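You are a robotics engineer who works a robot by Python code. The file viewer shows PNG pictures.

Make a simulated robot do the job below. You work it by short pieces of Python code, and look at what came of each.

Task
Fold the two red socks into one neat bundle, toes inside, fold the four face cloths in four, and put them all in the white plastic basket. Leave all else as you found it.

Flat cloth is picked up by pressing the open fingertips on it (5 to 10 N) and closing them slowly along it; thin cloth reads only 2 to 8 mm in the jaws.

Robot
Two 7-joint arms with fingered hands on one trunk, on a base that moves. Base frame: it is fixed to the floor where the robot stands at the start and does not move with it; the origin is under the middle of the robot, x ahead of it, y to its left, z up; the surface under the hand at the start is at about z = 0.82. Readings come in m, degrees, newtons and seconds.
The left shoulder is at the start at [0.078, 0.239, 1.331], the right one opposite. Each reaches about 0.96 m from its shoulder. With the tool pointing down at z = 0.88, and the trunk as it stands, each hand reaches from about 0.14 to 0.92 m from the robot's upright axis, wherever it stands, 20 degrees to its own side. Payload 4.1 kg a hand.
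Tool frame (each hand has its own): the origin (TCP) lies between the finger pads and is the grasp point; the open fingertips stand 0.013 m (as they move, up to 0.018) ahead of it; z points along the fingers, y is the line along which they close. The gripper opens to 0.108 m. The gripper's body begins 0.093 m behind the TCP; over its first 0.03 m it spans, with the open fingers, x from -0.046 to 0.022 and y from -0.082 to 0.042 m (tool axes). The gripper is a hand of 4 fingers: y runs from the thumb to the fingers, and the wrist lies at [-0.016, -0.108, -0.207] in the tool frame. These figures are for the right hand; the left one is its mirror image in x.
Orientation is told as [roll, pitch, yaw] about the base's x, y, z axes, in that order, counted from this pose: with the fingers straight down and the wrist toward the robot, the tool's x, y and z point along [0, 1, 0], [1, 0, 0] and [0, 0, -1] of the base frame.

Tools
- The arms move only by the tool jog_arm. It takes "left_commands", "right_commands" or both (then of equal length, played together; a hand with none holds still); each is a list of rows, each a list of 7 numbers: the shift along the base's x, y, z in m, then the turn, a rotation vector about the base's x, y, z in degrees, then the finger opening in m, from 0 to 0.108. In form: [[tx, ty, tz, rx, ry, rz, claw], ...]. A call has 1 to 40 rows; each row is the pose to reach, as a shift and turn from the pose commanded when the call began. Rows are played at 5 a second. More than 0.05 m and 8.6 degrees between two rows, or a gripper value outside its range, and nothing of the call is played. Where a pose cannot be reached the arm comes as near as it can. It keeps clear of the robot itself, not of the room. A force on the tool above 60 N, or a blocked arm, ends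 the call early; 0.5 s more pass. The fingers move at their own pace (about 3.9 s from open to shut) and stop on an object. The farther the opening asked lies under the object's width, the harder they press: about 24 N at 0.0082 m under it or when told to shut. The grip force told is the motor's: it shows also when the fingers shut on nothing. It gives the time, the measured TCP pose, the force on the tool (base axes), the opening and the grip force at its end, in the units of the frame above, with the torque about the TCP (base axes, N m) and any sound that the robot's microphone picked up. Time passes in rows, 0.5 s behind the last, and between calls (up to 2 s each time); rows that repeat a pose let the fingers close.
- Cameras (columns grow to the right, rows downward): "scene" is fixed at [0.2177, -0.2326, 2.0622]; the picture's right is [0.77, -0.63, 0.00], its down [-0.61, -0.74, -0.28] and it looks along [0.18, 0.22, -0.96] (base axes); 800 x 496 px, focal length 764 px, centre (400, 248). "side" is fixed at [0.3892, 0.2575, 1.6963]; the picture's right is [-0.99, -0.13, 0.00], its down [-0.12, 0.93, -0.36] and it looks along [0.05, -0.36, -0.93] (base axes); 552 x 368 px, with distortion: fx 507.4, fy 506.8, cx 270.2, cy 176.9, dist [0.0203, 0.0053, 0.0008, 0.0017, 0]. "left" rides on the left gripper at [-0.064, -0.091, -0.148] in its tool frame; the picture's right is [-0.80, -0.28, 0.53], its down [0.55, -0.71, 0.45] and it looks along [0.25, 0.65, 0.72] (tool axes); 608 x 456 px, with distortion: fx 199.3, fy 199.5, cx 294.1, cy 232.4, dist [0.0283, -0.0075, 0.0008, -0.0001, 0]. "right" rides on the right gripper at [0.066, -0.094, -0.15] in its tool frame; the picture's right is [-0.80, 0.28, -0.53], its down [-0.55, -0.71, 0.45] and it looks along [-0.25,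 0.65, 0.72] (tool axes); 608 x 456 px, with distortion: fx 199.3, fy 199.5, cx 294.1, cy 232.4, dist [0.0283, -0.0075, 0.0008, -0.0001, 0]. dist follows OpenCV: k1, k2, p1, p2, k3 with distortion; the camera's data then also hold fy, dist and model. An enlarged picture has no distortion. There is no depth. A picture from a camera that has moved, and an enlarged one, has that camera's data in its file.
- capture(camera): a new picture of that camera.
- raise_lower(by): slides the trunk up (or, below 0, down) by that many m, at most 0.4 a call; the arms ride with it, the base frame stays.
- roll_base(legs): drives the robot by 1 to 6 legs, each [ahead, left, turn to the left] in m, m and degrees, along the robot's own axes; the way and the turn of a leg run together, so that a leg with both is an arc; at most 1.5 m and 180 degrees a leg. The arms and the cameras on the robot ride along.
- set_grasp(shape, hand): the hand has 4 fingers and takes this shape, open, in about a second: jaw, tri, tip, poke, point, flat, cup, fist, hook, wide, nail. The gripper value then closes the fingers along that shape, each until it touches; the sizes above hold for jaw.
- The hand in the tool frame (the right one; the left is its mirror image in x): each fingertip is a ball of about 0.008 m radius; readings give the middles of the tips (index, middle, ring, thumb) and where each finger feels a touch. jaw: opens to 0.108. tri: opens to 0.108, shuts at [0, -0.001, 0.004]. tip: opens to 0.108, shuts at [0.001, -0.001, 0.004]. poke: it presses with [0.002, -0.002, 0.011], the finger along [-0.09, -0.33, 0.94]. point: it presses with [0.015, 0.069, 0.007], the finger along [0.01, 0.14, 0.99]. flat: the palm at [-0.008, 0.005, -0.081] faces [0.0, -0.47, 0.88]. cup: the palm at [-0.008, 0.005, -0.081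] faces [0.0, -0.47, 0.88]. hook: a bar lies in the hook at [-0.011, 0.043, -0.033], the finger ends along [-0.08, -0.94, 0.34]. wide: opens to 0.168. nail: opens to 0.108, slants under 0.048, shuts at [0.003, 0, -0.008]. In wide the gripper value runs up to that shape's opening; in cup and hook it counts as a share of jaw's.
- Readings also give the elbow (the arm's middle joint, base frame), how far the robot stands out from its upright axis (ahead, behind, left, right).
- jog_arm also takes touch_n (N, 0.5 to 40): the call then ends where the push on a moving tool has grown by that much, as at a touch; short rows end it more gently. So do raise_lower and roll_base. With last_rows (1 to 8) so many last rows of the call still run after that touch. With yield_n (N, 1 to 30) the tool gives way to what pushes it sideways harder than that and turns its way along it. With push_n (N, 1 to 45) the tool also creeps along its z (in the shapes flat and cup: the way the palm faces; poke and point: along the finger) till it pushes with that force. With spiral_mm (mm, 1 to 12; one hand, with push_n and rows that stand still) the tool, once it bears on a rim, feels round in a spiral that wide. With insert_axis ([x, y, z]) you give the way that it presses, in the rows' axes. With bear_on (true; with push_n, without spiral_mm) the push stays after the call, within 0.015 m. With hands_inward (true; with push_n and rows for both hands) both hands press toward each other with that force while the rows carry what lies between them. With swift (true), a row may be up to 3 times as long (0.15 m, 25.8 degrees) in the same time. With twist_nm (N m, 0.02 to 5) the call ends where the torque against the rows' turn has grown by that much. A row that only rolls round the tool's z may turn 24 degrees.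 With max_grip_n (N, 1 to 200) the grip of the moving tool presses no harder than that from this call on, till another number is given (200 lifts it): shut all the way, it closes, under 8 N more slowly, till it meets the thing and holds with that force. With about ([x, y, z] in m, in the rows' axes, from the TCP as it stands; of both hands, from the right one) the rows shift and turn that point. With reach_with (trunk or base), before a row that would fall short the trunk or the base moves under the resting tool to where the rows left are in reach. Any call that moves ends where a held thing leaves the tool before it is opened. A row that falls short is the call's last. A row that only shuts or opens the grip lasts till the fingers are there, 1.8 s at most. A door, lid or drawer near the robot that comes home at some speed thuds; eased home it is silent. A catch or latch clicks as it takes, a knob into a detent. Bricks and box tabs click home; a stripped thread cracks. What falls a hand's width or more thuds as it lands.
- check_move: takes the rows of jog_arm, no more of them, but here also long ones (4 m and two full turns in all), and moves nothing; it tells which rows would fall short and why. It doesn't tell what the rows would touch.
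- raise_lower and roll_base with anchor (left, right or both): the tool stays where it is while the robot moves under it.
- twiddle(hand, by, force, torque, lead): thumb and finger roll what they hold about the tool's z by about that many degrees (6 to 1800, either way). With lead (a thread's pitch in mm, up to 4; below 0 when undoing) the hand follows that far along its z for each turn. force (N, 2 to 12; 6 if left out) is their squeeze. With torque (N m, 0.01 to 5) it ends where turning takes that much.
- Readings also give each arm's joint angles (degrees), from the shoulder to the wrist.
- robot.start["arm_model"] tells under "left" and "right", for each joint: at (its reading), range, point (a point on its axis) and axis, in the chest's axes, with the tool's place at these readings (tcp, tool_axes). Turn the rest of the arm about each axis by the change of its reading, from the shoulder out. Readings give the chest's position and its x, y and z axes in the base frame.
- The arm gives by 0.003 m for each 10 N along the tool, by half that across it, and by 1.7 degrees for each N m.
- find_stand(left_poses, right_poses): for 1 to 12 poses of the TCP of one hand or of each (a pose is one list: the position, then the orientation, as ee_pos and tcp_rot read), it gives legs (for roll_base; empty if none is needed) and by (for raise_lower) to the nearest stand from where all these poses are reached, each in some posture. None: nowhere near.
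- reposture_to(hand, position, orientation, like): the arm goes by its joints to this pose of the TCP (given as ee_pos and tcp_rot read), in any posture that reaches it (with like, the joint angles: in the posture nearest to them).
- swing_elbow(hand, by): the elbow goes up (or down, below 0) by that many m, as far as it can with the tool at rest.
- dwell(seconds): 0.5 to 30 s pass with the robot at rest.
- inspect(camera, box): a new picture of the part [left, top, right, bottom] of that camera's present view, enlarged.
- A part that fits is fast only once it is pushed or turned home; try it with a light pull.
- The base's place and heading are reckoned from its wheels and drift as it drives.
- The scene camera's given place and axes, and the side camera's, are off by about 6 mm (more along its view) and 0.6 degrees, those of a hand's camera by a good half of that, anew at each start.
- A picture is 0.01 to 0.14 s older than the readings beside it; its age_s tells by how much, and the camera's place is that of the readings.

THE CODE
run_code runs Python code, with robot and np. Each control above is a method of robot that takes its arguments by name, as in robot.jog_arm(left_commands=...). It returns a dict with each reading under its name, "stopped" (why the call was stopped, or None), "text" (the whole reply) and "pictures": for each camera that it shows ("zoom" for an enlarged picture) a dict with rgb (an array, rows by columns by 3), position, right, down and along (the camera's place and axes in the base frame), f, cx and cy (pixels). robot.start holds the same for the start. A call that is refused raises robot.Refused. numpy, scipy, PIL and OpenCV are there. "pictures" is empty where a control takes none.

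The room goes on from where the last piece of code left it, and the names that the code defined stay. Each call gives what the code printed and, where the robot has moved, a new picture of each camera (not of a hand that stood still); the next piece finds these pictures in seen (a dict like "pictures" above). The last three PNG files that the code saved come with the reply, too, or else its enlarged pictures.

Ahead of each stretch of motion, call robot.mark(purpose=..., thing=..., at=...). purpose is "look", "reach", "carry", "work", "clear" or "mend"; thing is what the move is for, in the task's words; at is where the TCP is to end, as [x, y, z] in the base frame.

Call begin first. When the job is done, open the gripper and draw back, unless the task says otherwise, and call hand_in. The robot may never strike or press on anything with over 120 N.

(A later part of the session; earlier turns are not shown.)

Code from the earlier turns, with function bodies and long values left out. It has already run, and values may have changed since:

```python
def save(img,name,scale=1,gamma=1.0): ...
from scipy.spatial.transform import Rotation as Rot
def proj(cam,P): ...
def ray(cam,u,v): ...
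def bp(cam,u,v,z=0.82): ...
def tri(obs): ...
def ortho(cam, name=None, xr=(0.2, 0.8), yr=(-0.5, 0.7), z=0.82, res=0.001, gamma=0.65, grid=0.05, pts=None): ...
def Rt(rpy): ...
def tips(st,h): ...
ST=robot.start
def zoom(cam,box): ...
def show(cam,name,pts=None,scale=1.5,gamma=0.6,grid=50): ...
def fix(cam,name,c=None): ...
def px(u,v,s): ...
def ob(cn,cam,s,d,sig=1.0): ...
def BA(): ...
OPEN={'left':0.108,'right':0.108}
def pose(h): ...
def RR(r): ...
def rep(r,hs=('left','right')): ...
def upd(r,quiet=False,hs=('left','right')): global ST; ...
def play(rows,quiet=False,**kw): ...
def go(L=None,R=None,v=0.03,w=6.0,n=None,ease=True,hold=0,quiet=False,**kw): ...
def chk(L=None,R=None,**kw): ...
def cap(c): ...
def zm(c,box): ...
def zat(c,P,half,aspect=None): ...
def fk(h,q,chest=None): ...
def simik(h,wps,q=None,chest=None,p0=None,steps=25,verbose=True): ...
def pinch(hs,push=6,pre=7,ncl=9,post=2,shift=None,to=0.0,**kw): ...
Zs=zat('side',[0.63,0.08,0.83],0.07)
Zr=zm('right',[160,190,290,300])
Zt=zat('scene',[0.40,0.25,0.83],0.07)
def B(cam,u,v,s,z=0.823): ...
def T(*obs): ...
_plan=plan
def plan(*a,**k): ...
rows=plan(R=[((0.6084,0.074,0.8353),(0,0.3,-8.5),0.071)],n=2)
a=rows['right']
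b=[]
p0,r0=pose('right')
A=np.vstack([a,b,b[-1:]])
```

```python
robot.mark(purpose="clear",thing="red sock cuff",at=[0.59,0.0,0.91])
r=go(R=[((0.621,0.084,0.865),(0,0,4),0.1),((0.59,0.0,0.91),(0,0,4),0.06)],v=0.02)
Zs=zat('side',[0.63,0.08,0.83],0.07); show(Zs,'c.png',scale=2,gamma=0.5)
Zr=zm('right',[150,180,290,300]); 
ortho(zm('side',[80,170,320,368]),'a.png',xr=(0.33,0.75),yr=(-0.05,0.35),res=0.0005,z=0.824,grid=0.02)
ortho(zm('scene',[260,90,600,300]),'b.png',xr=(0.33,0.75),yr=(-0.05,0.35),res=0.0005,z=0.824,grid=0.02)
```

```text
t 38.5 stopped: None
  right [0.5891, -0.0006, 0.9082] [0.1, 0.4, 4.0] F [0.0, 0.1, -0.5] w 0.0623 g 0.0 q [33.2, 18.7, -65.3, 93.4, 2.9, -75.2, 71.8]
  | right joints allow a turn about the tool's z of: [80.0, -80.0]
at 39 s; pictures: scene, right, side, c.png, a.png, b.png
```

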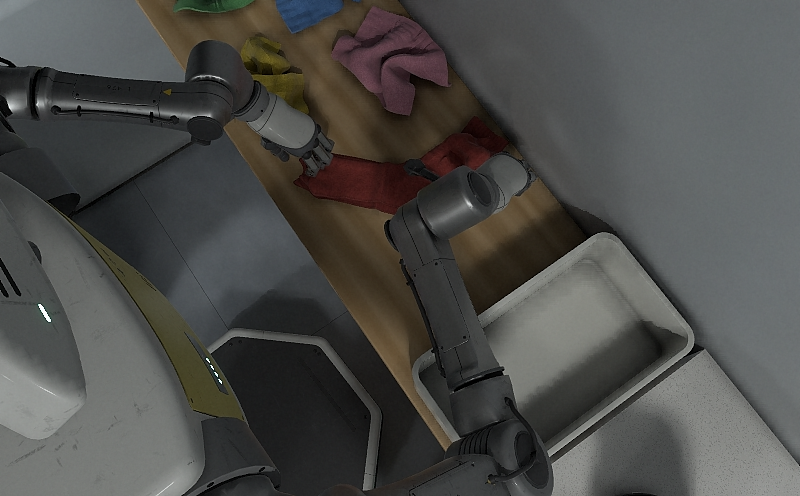

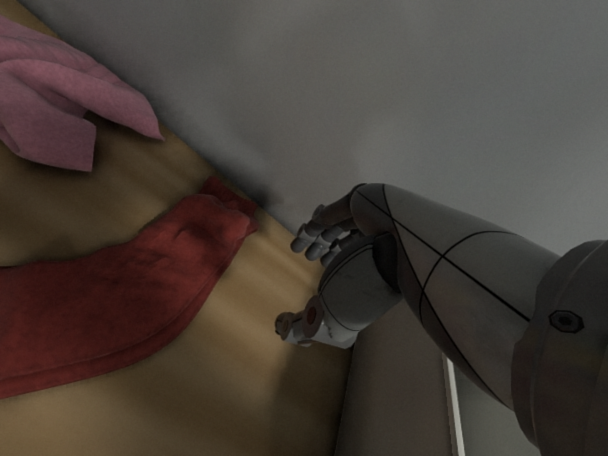

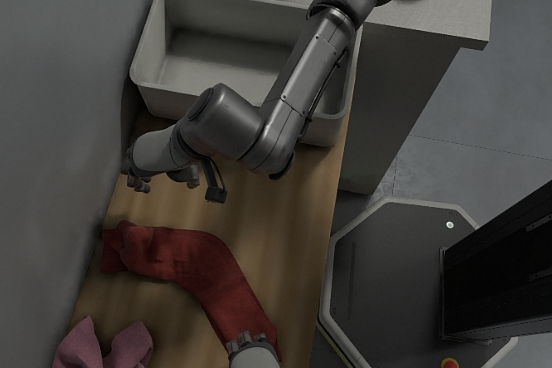

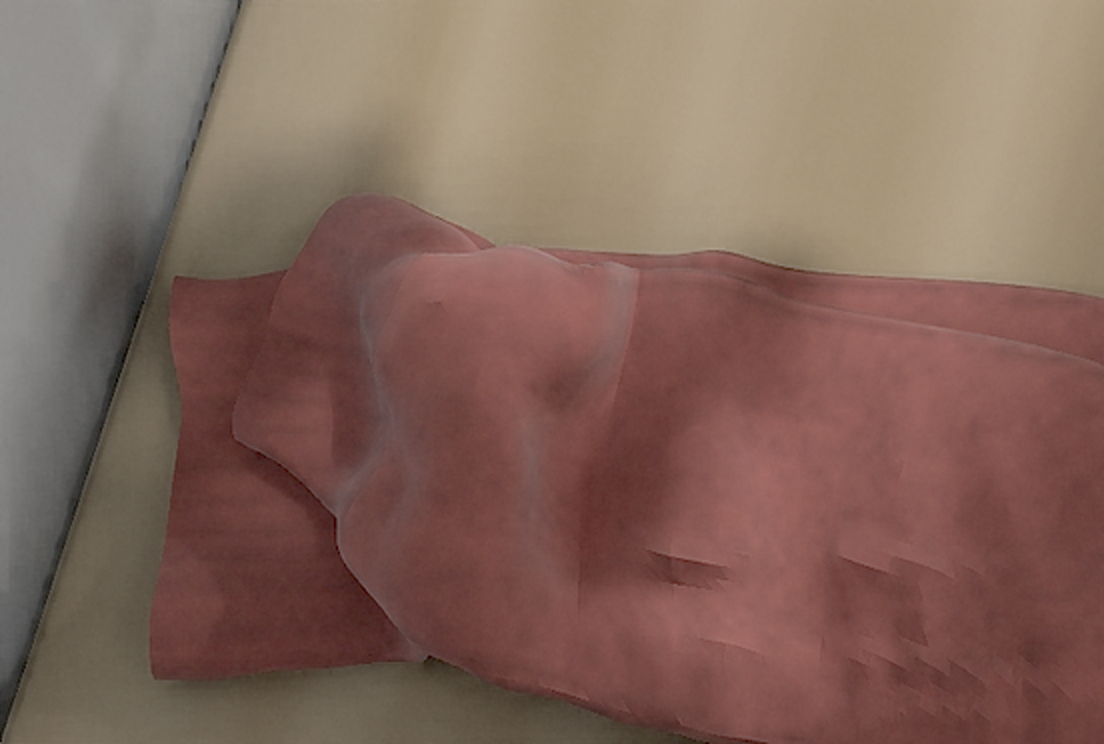

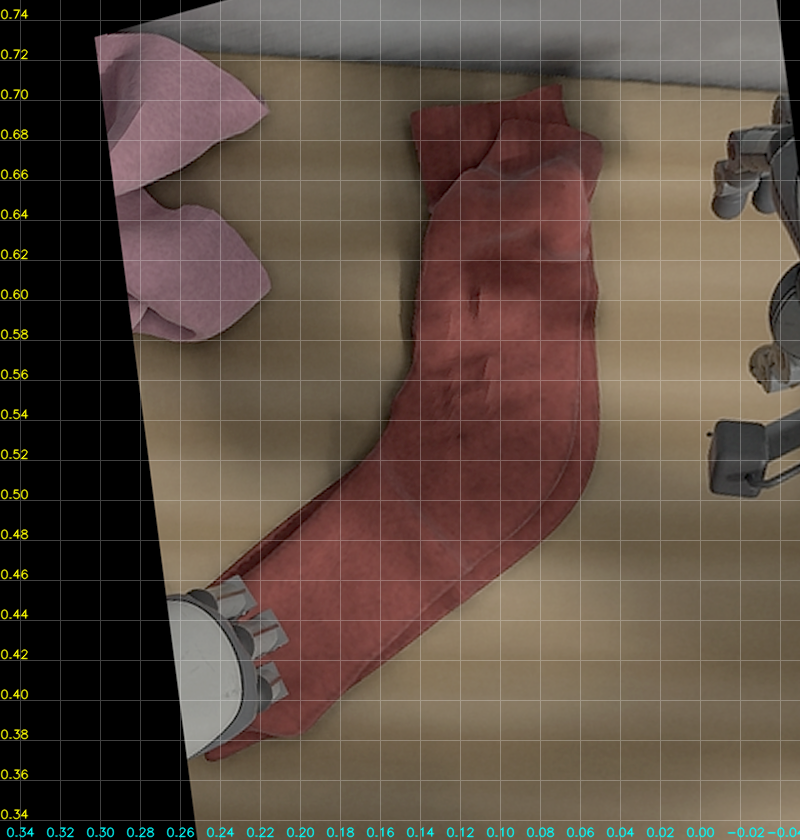

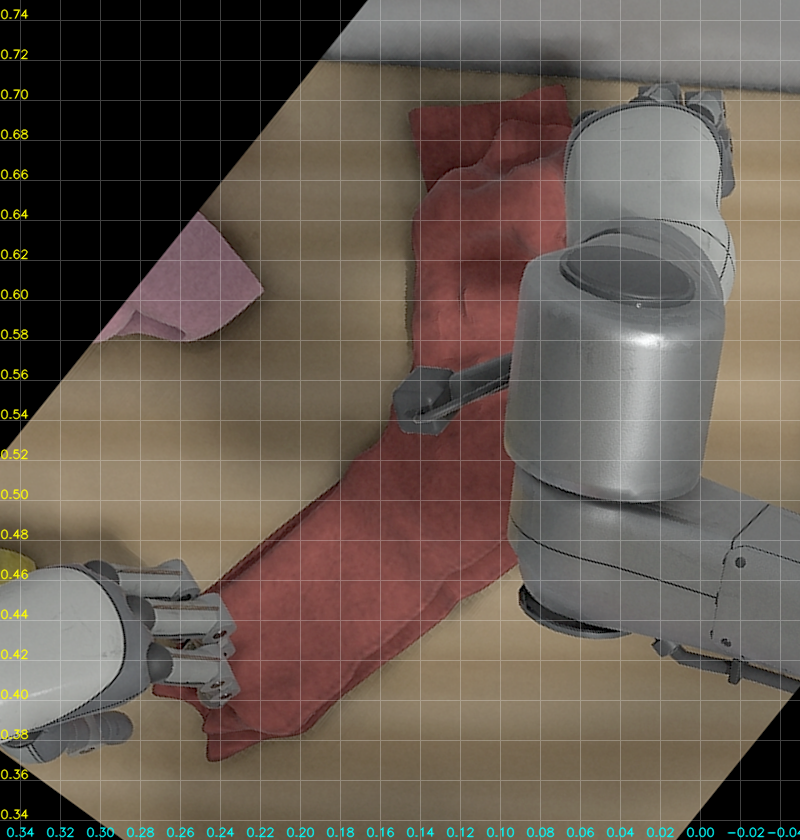

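```python
def dirv(a): return np.array([np.cos(np.radians(a)),np.sin(np.radians(a)),0])
robot.mark(purpose="reach",thing="toes of the red socks",at=[0.416,0.22,0.834])
r=go(L=[((0.403,0.238,0.850),-53),((0.405,0.2345,0.840),-52)],v=0.012)
r=pinch(['left'],push=6,pre=4,ncl=7,post=2,shift={'left':0.017*dirv(-52)})
print(tips(ST,'left'))
show(zm('left',[200,200,400,350]),'a.png',scale=1.5,gamma=0.5)
show(zat('scene',[0.43,0.2,0.83],0.08),'b.png',scale=1.2,gamma=0.5)
```

```text
t 40.2 stopped: None
  left [0.4051, 0.2338, 0.8404] [0.0, 0.3, -52.2] F [0.6, -0.5, 1.4] w 0.0325 g 0.2 q [-7.4, 40.3, -33.2, 116.6, 37.9, -50.3, -16.6]
  | left joints allow a turn about the tool's z of: [260.0, -70.0]
t 43.5 stopped: None
  left [0.4153, 0.2202, 0.8363] [0.0, 0.2, -52.2] F [-1.4, 0.9, 4.9] w 0.0053 g 23.7 q [-5.7, 38.4, -34.2, 114.9, 36.8, -50.8, -16.1]
  | left_mean force: [-1.14, 1.25, 4.34]
  | right_mean force: [0.12, 0.0, -0.01]
  | left joints allow a turn about the tool's z of: [260.0, -70.0]
[[0.4155 0.2075 0.8326]
 [0.4276 0.2197 0.834 ]
 [0.4397 0.2325 0.8366]
 [0.4121 0.2212 0.837 ]]
at 44 s; pictures: scene, left, side, a.png, b.png
```

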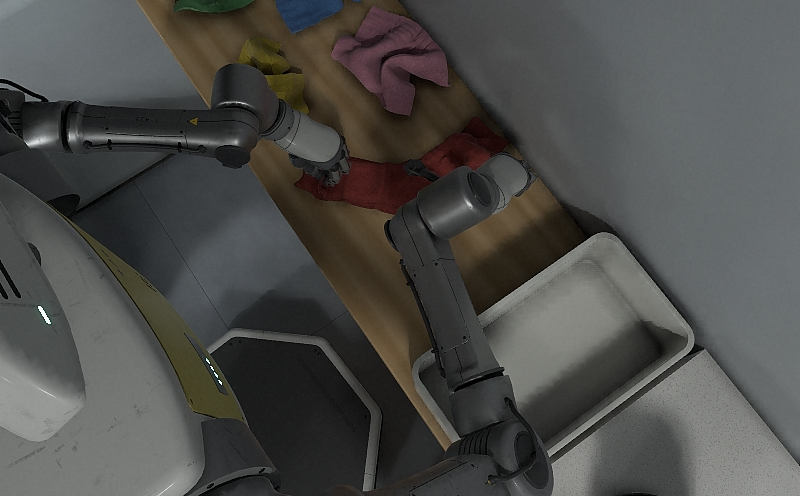

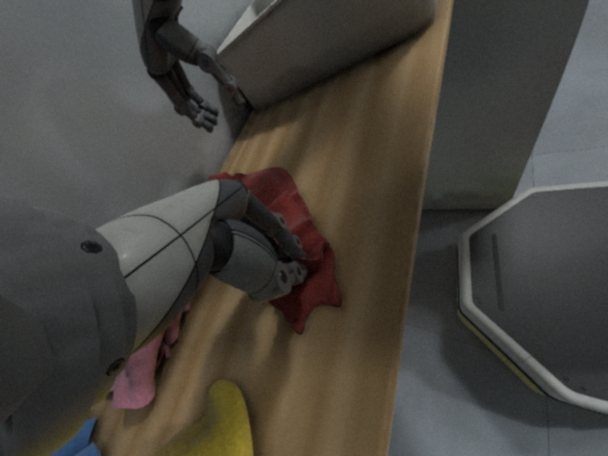

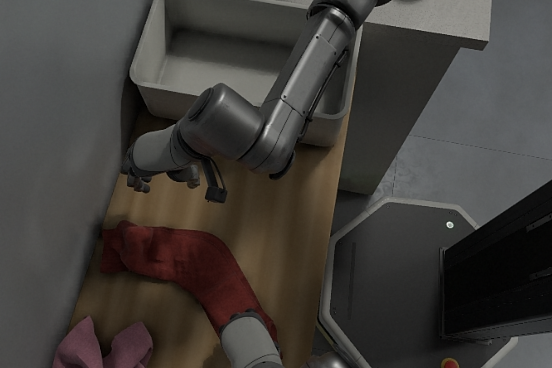

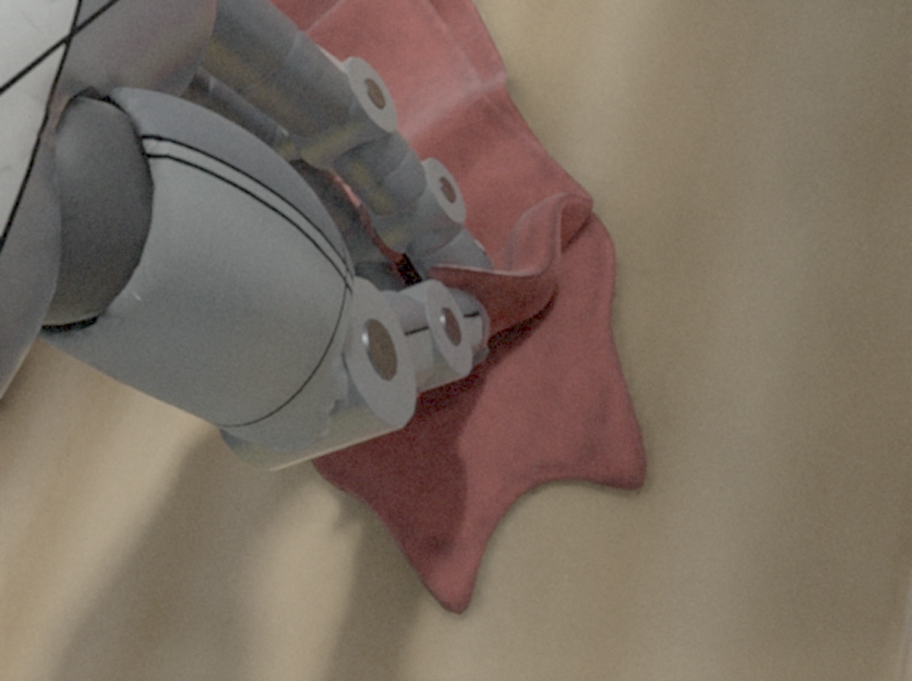

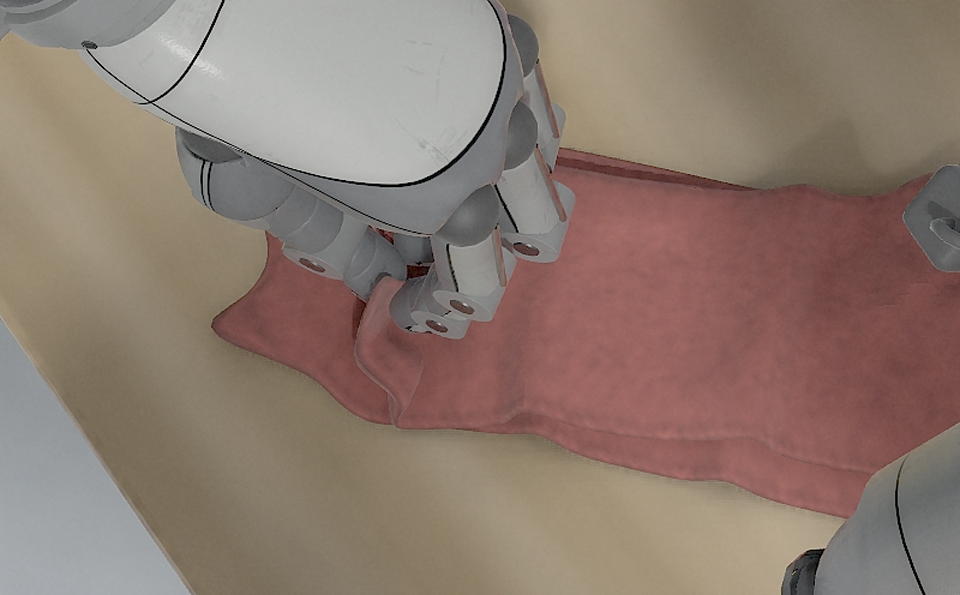

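```python
def lean(yaw,a,dang=None):
    # hand's top leans by a degrees toward direction dang (default: toward its fingers)
    d=dirv(yaw if dang is None else dang); n=np.cross([0,0,1],d)
    return Rot.from_rotvec(np.radians(a)*n)*RR(yaw)
C=np.array([0.517,0.100,0]); d=dirv(-52); lat=dirv(38)
def F(s,z,l=-0.005): return C-s*d+l*lat+[0,0,z]
print(F(0.157,0.836))
robot.mark(purpose="work",thing="fold toe of the upper red sock",at=F(0.045,0.845).tolist())
Lw=[(F(0.145,0.856),lean(-52,3)),(F(0.10,0.878),lean(-52,10)),(F(0.062,0.862),lean(-52,17)),(F(0.047,0.846),lean(-52,20))]
Rw=[((0.589,-0.01,0.908),),((0.589,-0.025,0.908),),((0.589,-0.035,0.908),),((0.589,-0.04,0.908),)]
r=go(Lw,Rw,v=0.012)
show(zm('left',[200,200,400,400]),'a.png',scale=1.5,gamma=0.5)
show(zat('scene',[0.45,0.18,0.83],0.08),'b.png',scale=1.2,gamma=0.5)
show(zm('right',[0,180,300,456]),'c.png',scale=1.5,gamma=0.5)
```

```text
[0.4164 0.2206 0.836 ]
t 46.8 stopped: None
  left [0.484, 0.134, 0.8443] [0.1, 19.9, -51.8] F [-0.2, -0.8, 1.5] w 0.0 g 24.1 q [15.7, 24.7, -44.8, 102.5, 28.6, -77.7, -1.3]
  right [0.589, -0.0403, 0.9078] [0.0, 0.5, 4.0] F [-0.2, 0.5, -0.2] w 0.0602 g 0.1 q [31.7, 23.7, -64.4, 97.0, 3.9, -73.8, 70.9]
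  | left joints allow a turn about the tool's z of: [130.0, -80.0]
  | right joints allow a turn about the tool's z of: [50.0, -70.0]
at 47 s; pictures: scene, right, left, side, a.png, b.png, c.png
```

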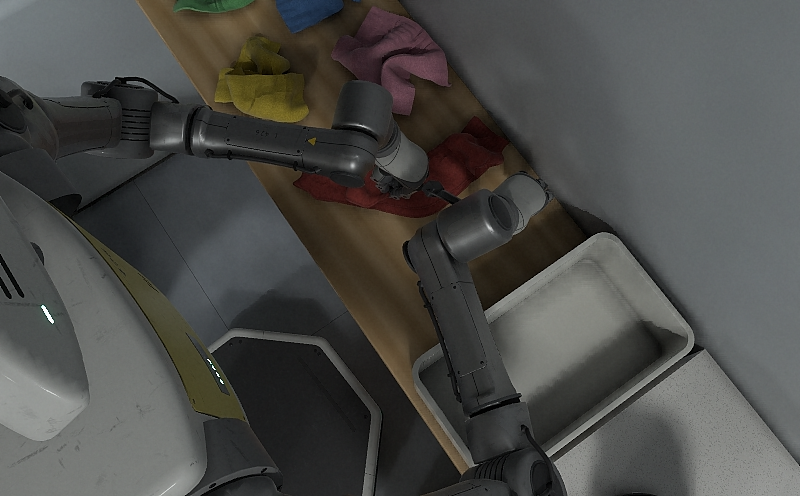

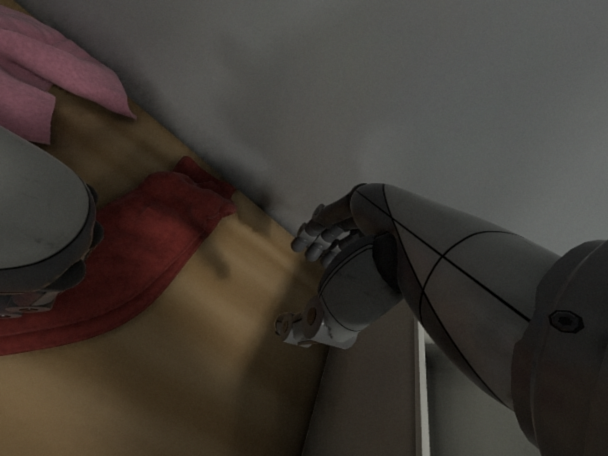

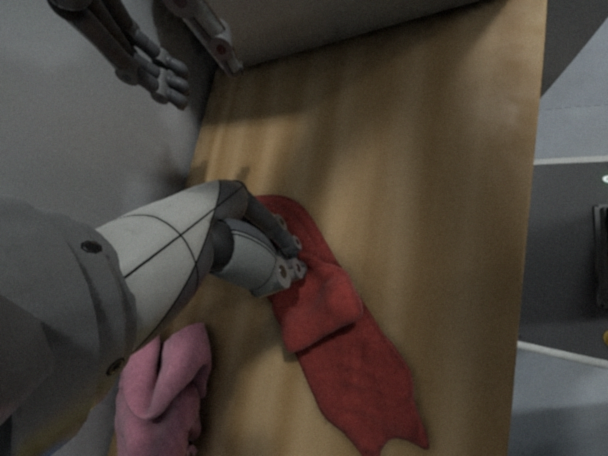

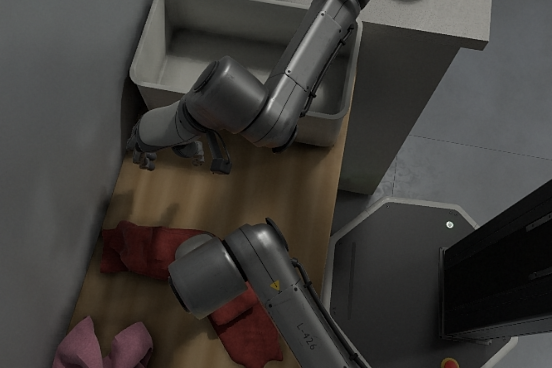

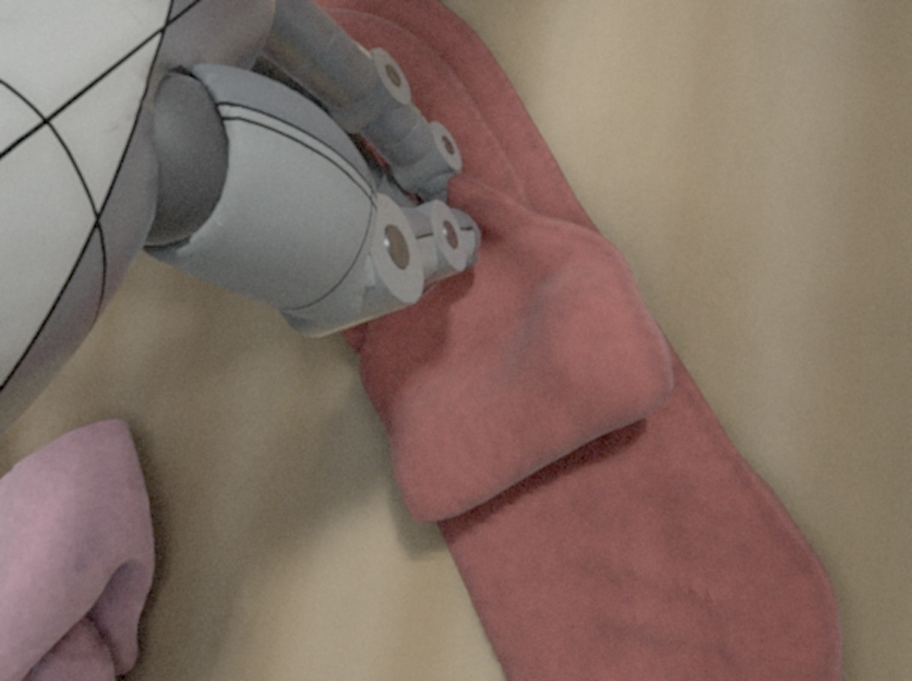

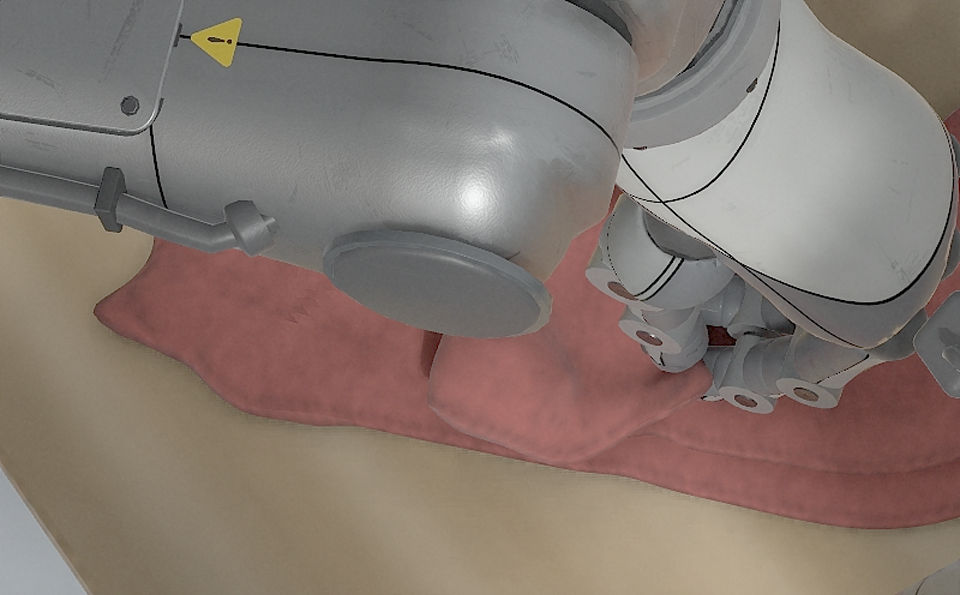

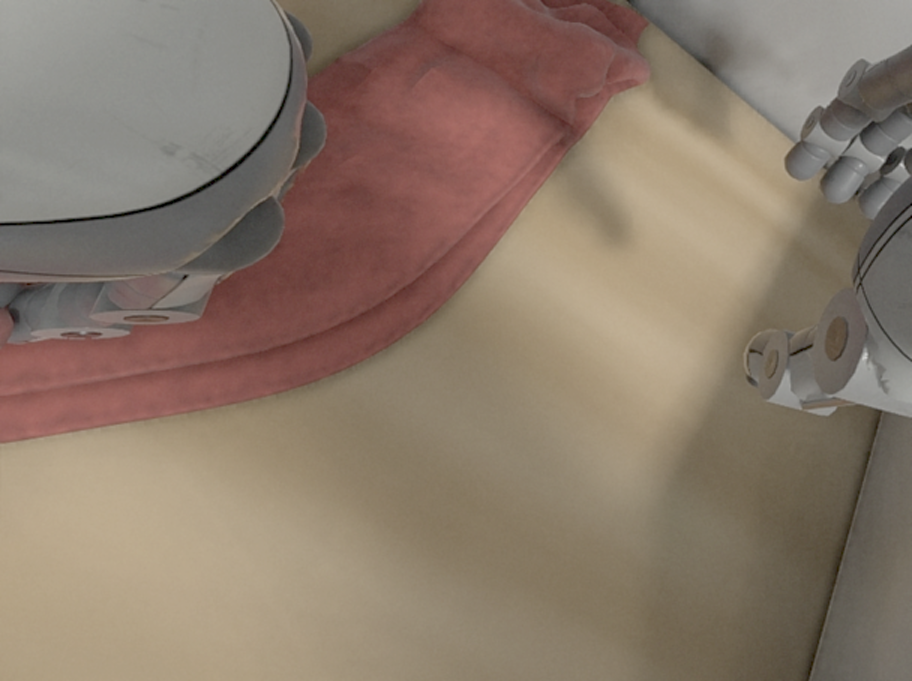

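```python
Zl=zm('left',[200,200,450,456])
Zq=zat('scene',[0.45,0.18,0.83],0.08)
print('fold R',B(Zq,432,400,1.2,0.83),'ear2',B(Zq,96,314,1.2),'notch',B(Zq,152,245,1.2))
robot.mark(purpose="clear",thing="toe of the upper red sock",at=F(0.05,0.87).tolist())
p=pose('left')[0]
r=go(L=[(p+[0,0,0.003],None,0.02)],n=1,hold=2)
robot.mark(purpose="reach",thing="toe of the lower red sock",at=[0.41,0.228,0.834])
r=go(L=[(F(0.048,0.872),lean(-52,16),0.03),(F(0.12,0.885),lean(-52,4),0.03),(F(0.168,0.862),lean(-52,-3),0.03),(F(0.168,0.848),lean(-52,-3),0.03)],v=0.018)
print(tips(ST,'left'))
tp=tips(ST,'left'); tp[:,2]=0.823
show(zm('left',[200,200,400,400]),'a.png',tp,scale=1.5,gamma=0.5)
show(zat('scene',[0.45,0.18,0.83],0.08),'b.png',tp,scale=1.2,gamma=0.5)
show(zat('side',[0.47,0.15,0.83],0.08),'c.png',tp,scale=1.5,gamma=0.5)
```

```text
fold R [0.4225 0.1649 0.83  ] ear2 [0.368  0.2436 0.823 ] notch [0.3918 0.2501 0.823 ]
t 47.8 stopped: None
  left [0.4844, 0.1343, 0.8471] [0.1, 19.9, -51.8] F [-0.4, -1.1, -0.8] w 0.0206 g 0.0 q [15.8, 24.8, -44.7, 102.9, 28.8, -78.0, -1.2]
  | left_mean force: [-0.87, -0.81, -0.42]
  | right_mean force: [-0.13, 0.49, -0.16]
  | left joints allow a turn about the tool's z of: [130.0, -80.0]
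t 50.4 stopped: None
  left [0.4091, 0.2293, 0.8485] [-0.2, -3.0, -52.4] F [-0.1, -0.2, 1.7] w 0.0297 g 0.0 q [-8.0, 40.8, -32.2, 117.3, 40.5, -47.6, -18.4]
  | left joints allow a turn about the tool's z of: [260.0, -70.0]
[[0.4164 0.2071 0.8462]
 [0.4314 0.2169 0.8458]
 [0.4456 0.2285 0.8493]
 [0.3953 0.2485 0.8449]]
at 50 s; pictures: scene, left, side, a.png, b.png, c.png
```

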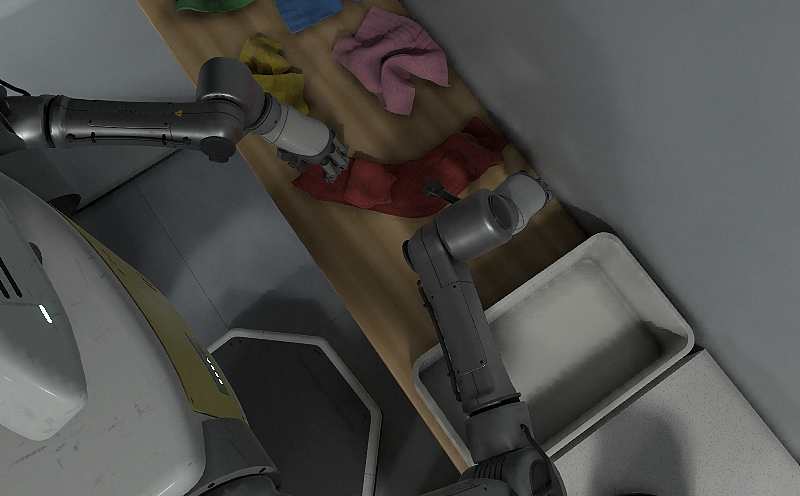

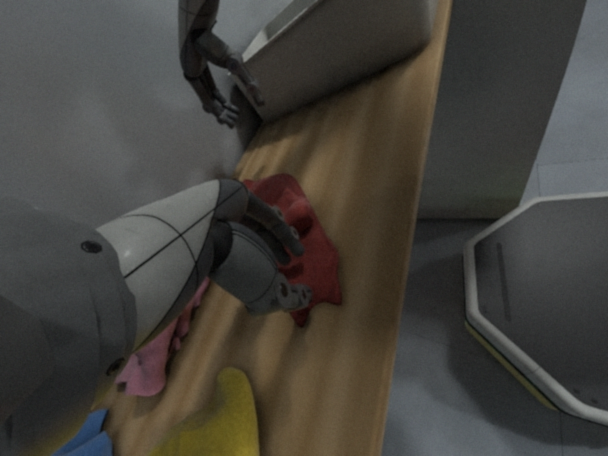

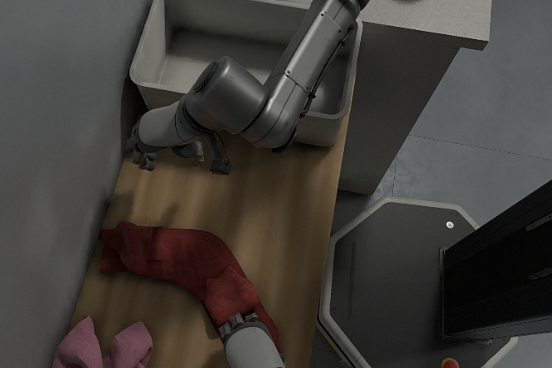

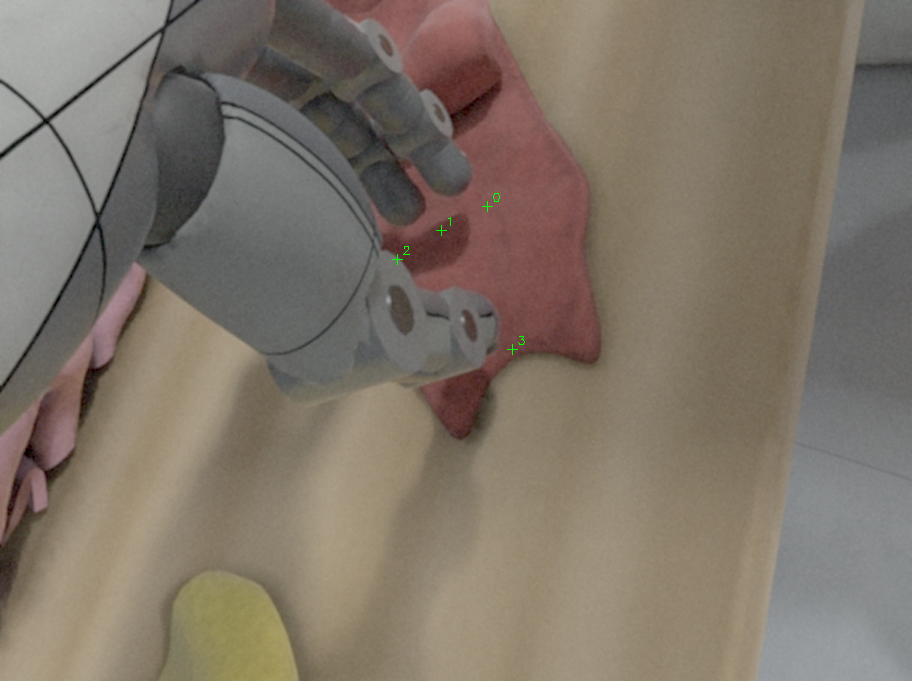

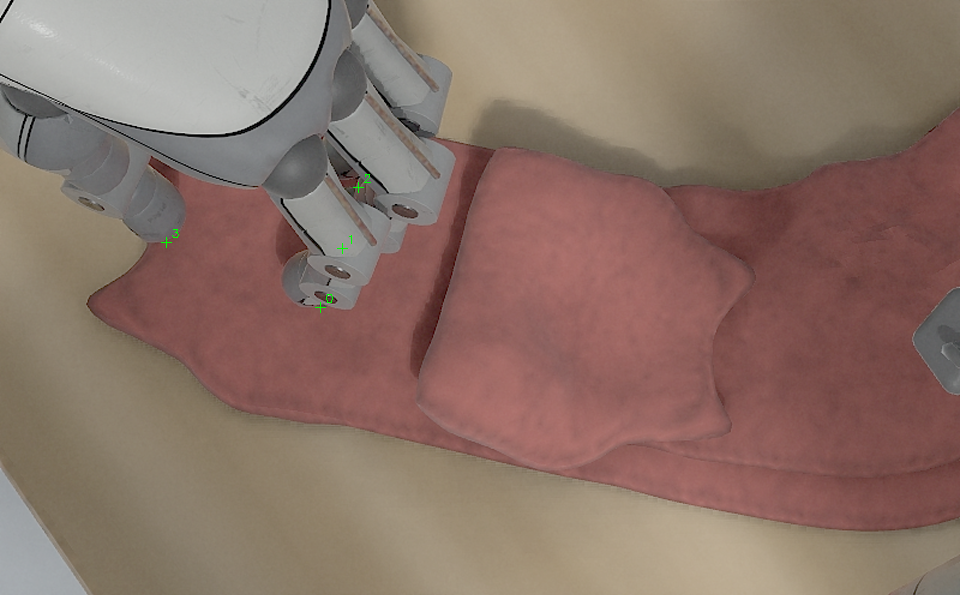

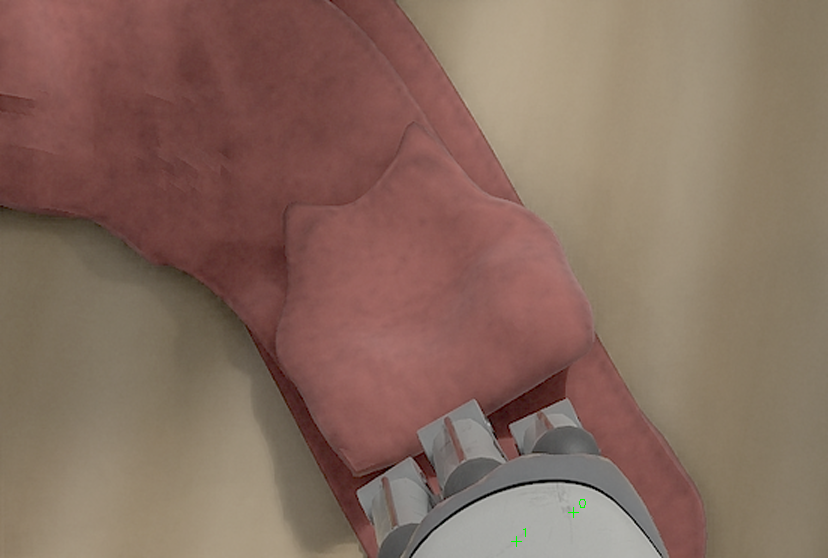

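```python
Zq=zat('scene',[0.45,0.18,0.83],0.08); Zw=zat('side',[0.47,0.15,0.83],0.08)
print(T((Zq,730,432,1.2),(Zw,414,122,1.5)),T((Zq,753,275,1.2),(Zw,288,206,1.5)),T((Zq,500,150,1.2),(Zw,358,473,1.5)),T((Zq,420,400,1.2),(Zw,592,340,1.5)))
def pinch(hs,push=6,pre=4,ncl=6,post=2,shift=None,tilt=0,to=0.0,down=0.0,**kw):
    rows={}
    for h in hs:
        o=OPEN[h]; a=np.zeros((pre+ncl+post,7)); s=np.r_[np.zeros(pre),np.linspace(0,1,ncl+1)[1:],np.ones(post)]
        a[:,6]=o+(to-o)*s
        Rm=Rt(ST[h+'_tcp_rot']); y=Rm[:,1].copy(); y[2]=0; y/=np.linalg.norm(y)
        sh=shift.get(h,0) if isinstance(shift,dict) else (shift or 0)
        if np.isscalar(sh): sh=sh*y
        a[:,:3]=np.outer(s,sh)
        tl=tilt.get(h,0) if isinstance(tilt,dict) else tilt
        a[:,3:6]=np.outer(s,tl*np.cross([0,0,1],y))
        rows[h]=a
    return play(rows,push_n=push,**kw)
r=pinch(['left'],push=6,pre=7,ncl=6,post=2,shift=0.012,tilt=-4)
print(tips(ST,'left'))
show(zm('left',[200,200,400,350]),'a.png',scale=1.5,gamma=0.5)
show(zat('scene',[0.45,0.18,0.83],0.08),'b.png',scale=1.2,gamma=0.5)
```

```text
(array([0.4771, 0.1056, 0.8382]), np.float64(0.3)) (array([0.5088, 0.135 , 0.8427]), np.float64(0.0)) (array([0.4773, 0.2054, 0.8436]), np.float64(2.0)) (array([0.417 , 0.1616, 0.8465]), np.float64(0.9))
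t 53.9 stopped: None
  left [0.4174, 0.2198, 0.8399] [-0.1, -6.9, -52.4] F [0.2, -0.3, 2.2] w 0.0 g 18.4 q [-7.9, 40.0, -32.7, 114.8, 42.7, -42.4, -21.5]
  | left_mean force: [-0.08, 0.07, 1.37]
  | right_mean force: [-0.73, 0.31, -0.86]
  | left joints allow a turn about the tool's z of: [270.0, -60.0]
[[0.4142 0.2102 0.8356]
 [0.4278 0.223  0.8366]
 [0.4432 0.2327 0.8405]
 [0.4125 0.2244 0.8349]]
at 54 s; pictures: scene, left, side, a.png, b.png
```

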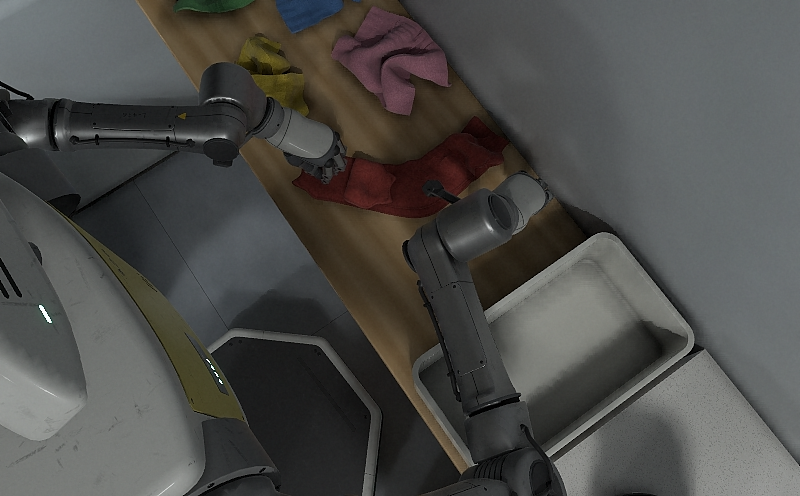

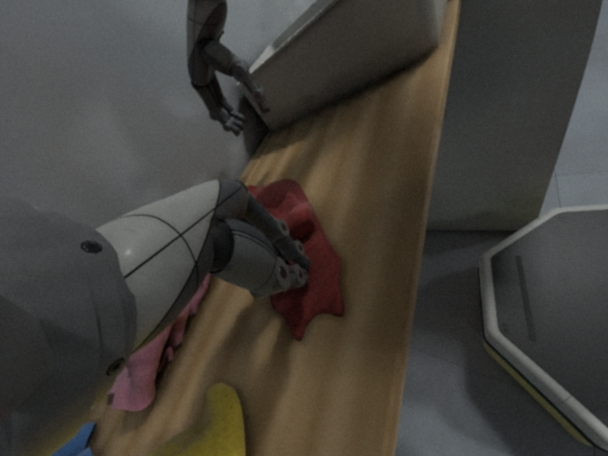

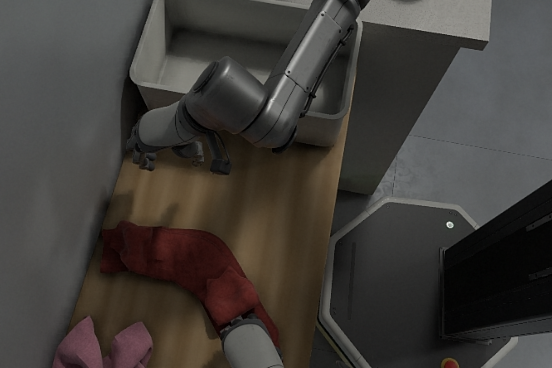

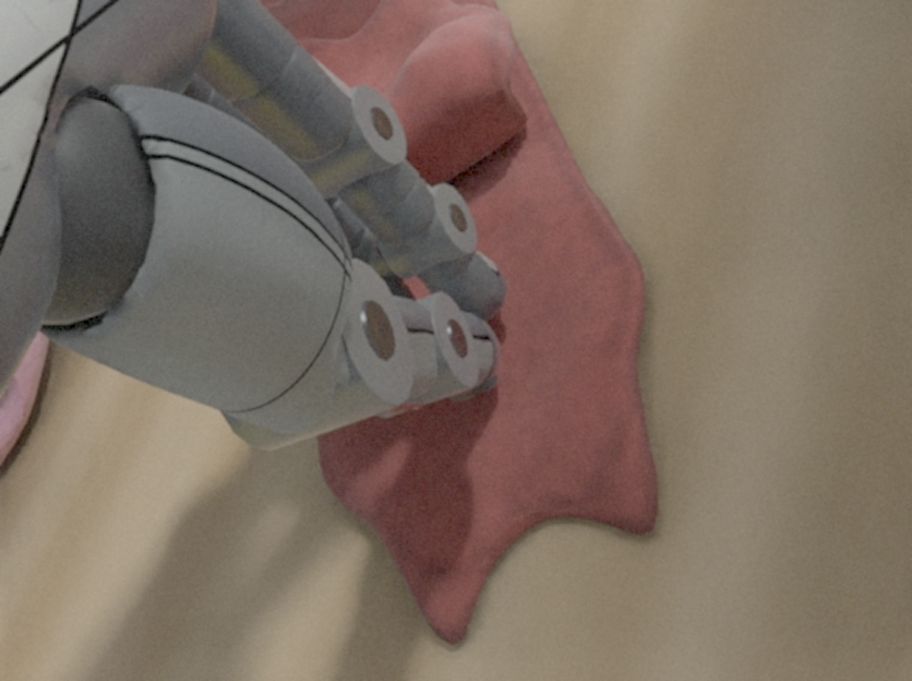

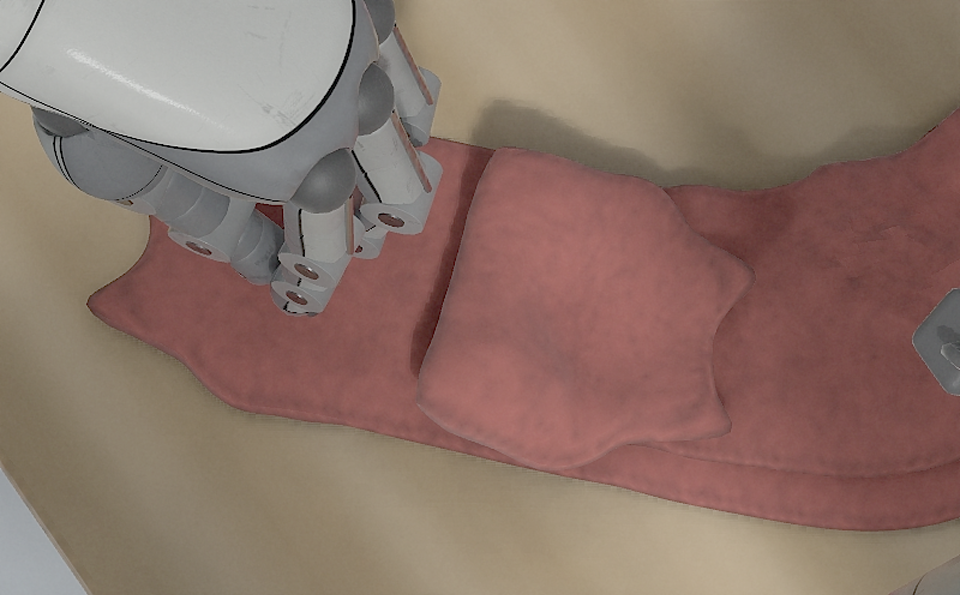

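```python
robot.mark(purpose="mend",thing="toe of the lower red sock",at=[0.416,0.22,0.833])
r=go(L=[((0.409,0.2295,0.842),lean(-52,-3),0.03)],n=1,hold=4,quiet=True)
r=go(L=[((0.409,0.2295,0.8315),lean(-52,-3),0.03)],v=0.006)
print(tips(ST,'left'))
r=pinch(['left'],push=6,pre=2,ncl=6,post=2,shift=0.012,tilt=-4)
print(tips(ST,'left'))
show(zm('left',[200,200,400,350]),'a.png',scale=1.5,gamma=0.5)
show(zat('scene',[0.45,0.18,0.83],0.08),'b.png',scale=1.2,gamma=0.5)
```

```text
t 56.4 stopped: None
  left [0.4089, 0.229, 0.8342] [-0.1, -2.6, -51.9] F [-0.2, 1.1, 8.4] w 0.0304 g 0.1 q [-7.9, 39.8, -33.0, 114.9, 39.7, -46.3, -18.8]
  | left joints allow a turn about the tool's z of: [260.0, -60.0]
[[0.4163 0.2056 0.8308]
 [0.4308 0.2173 0.831 ]
 [0.445  0.2281 0.8356]
 [0.3952 0.2474 0.8302]]
t 58.9 stopped: None
  left [0.4162, 0.2197, 0.8322] [0.1, -6.9, -52.0] F [-1.1, 0.8, 5.4] w 0.0091 g 23.6 q [-8.1, 39.4, -33.1, 113.6, 42.1, -41.3, -21.7]
  | left_mean force: [-0.78, 1.52, 5.58]
  | right_mean force: [-0.7, 0.44, -0.46]
  | left joints allow a turn about the tool's z of: [270.0, -60.0]
[[0.4185 0.2045 0.8296]
 [0.4302 0.2182 0.8305]
 [0.4425 0.2318 0.8331]
 [0.4129 0.2202 0.8335]]
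at 59 s; pictures: scene, left, side, a.png, b.png
```

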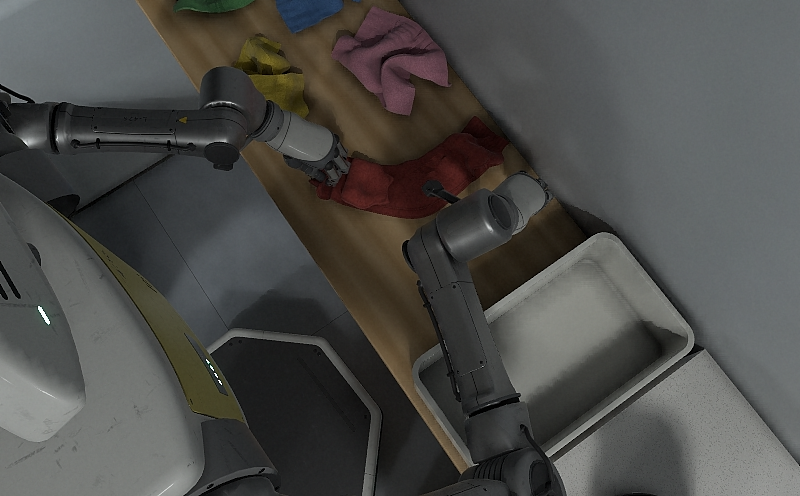

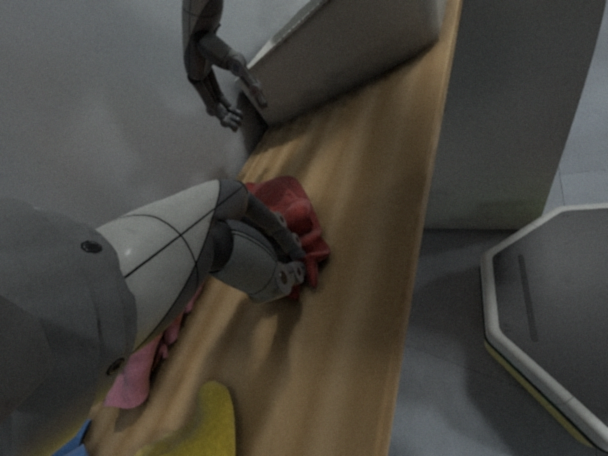

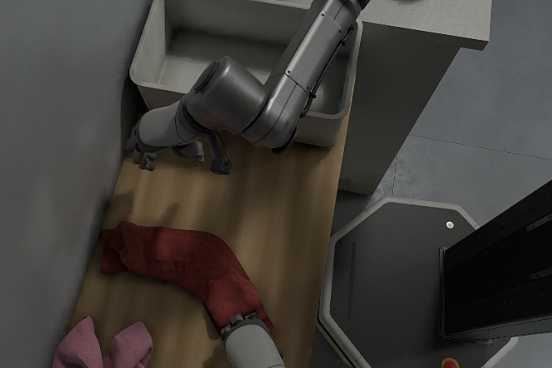

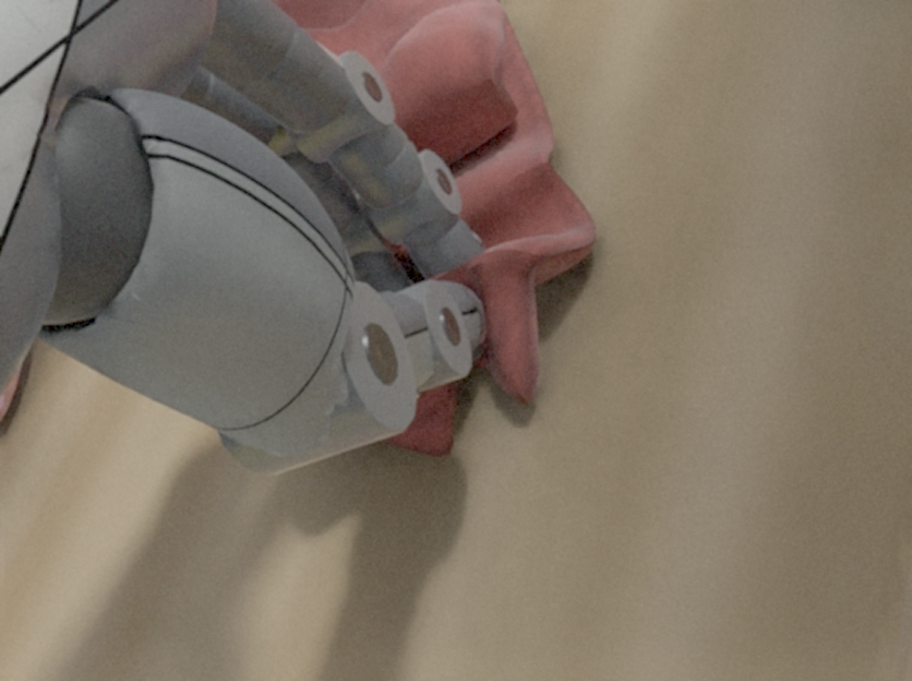

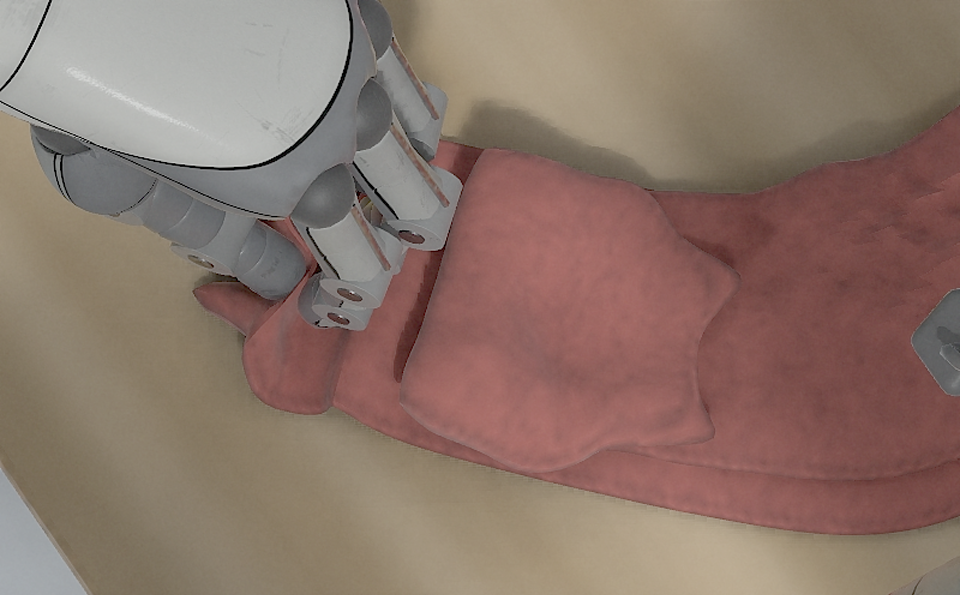

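```python
robot.mark(purpose="work",thing="fold toe of the lower red sock",at=F(0.072,0.86).tolist())
Lw=[(F(0.148,0.850),lean(-52,0)),(F(0.12,0.870),lean(-52,12)),(F(0.09,0.870),lean(-52,23)),(F(0.070,0.860),lean(-52,28))]
r=go(Lw,v=0.011)
show(zm('left',[200,200,400,400]),'a.png',scale=1.5,gamma=0.5)
show(zat('scene',[0.45,0.18,0.83],0.08),'b.png',scale=1.2,gamma=0.5)
show(zat('side',[0.47,0.15,0.83],0.08),'c.png',scale=1.5,gamma=0.5)
```

```text
t 62.1 stopped: None
  left [0.4701, 0.1514, 0.8575] [0.1, 28.2, -51.8] F [-0.8, -0.8, 0.3] w 0.0038 g 23.7 q [18.0, 25.2, -46.0, 103.6, 30.1, -87.4, 1.0]
  | left joints allow a turn about the tool's z of: [130.0, -70.0]
at 62 s; pictures: scene, left, side, a.png, b.png, c.png
```

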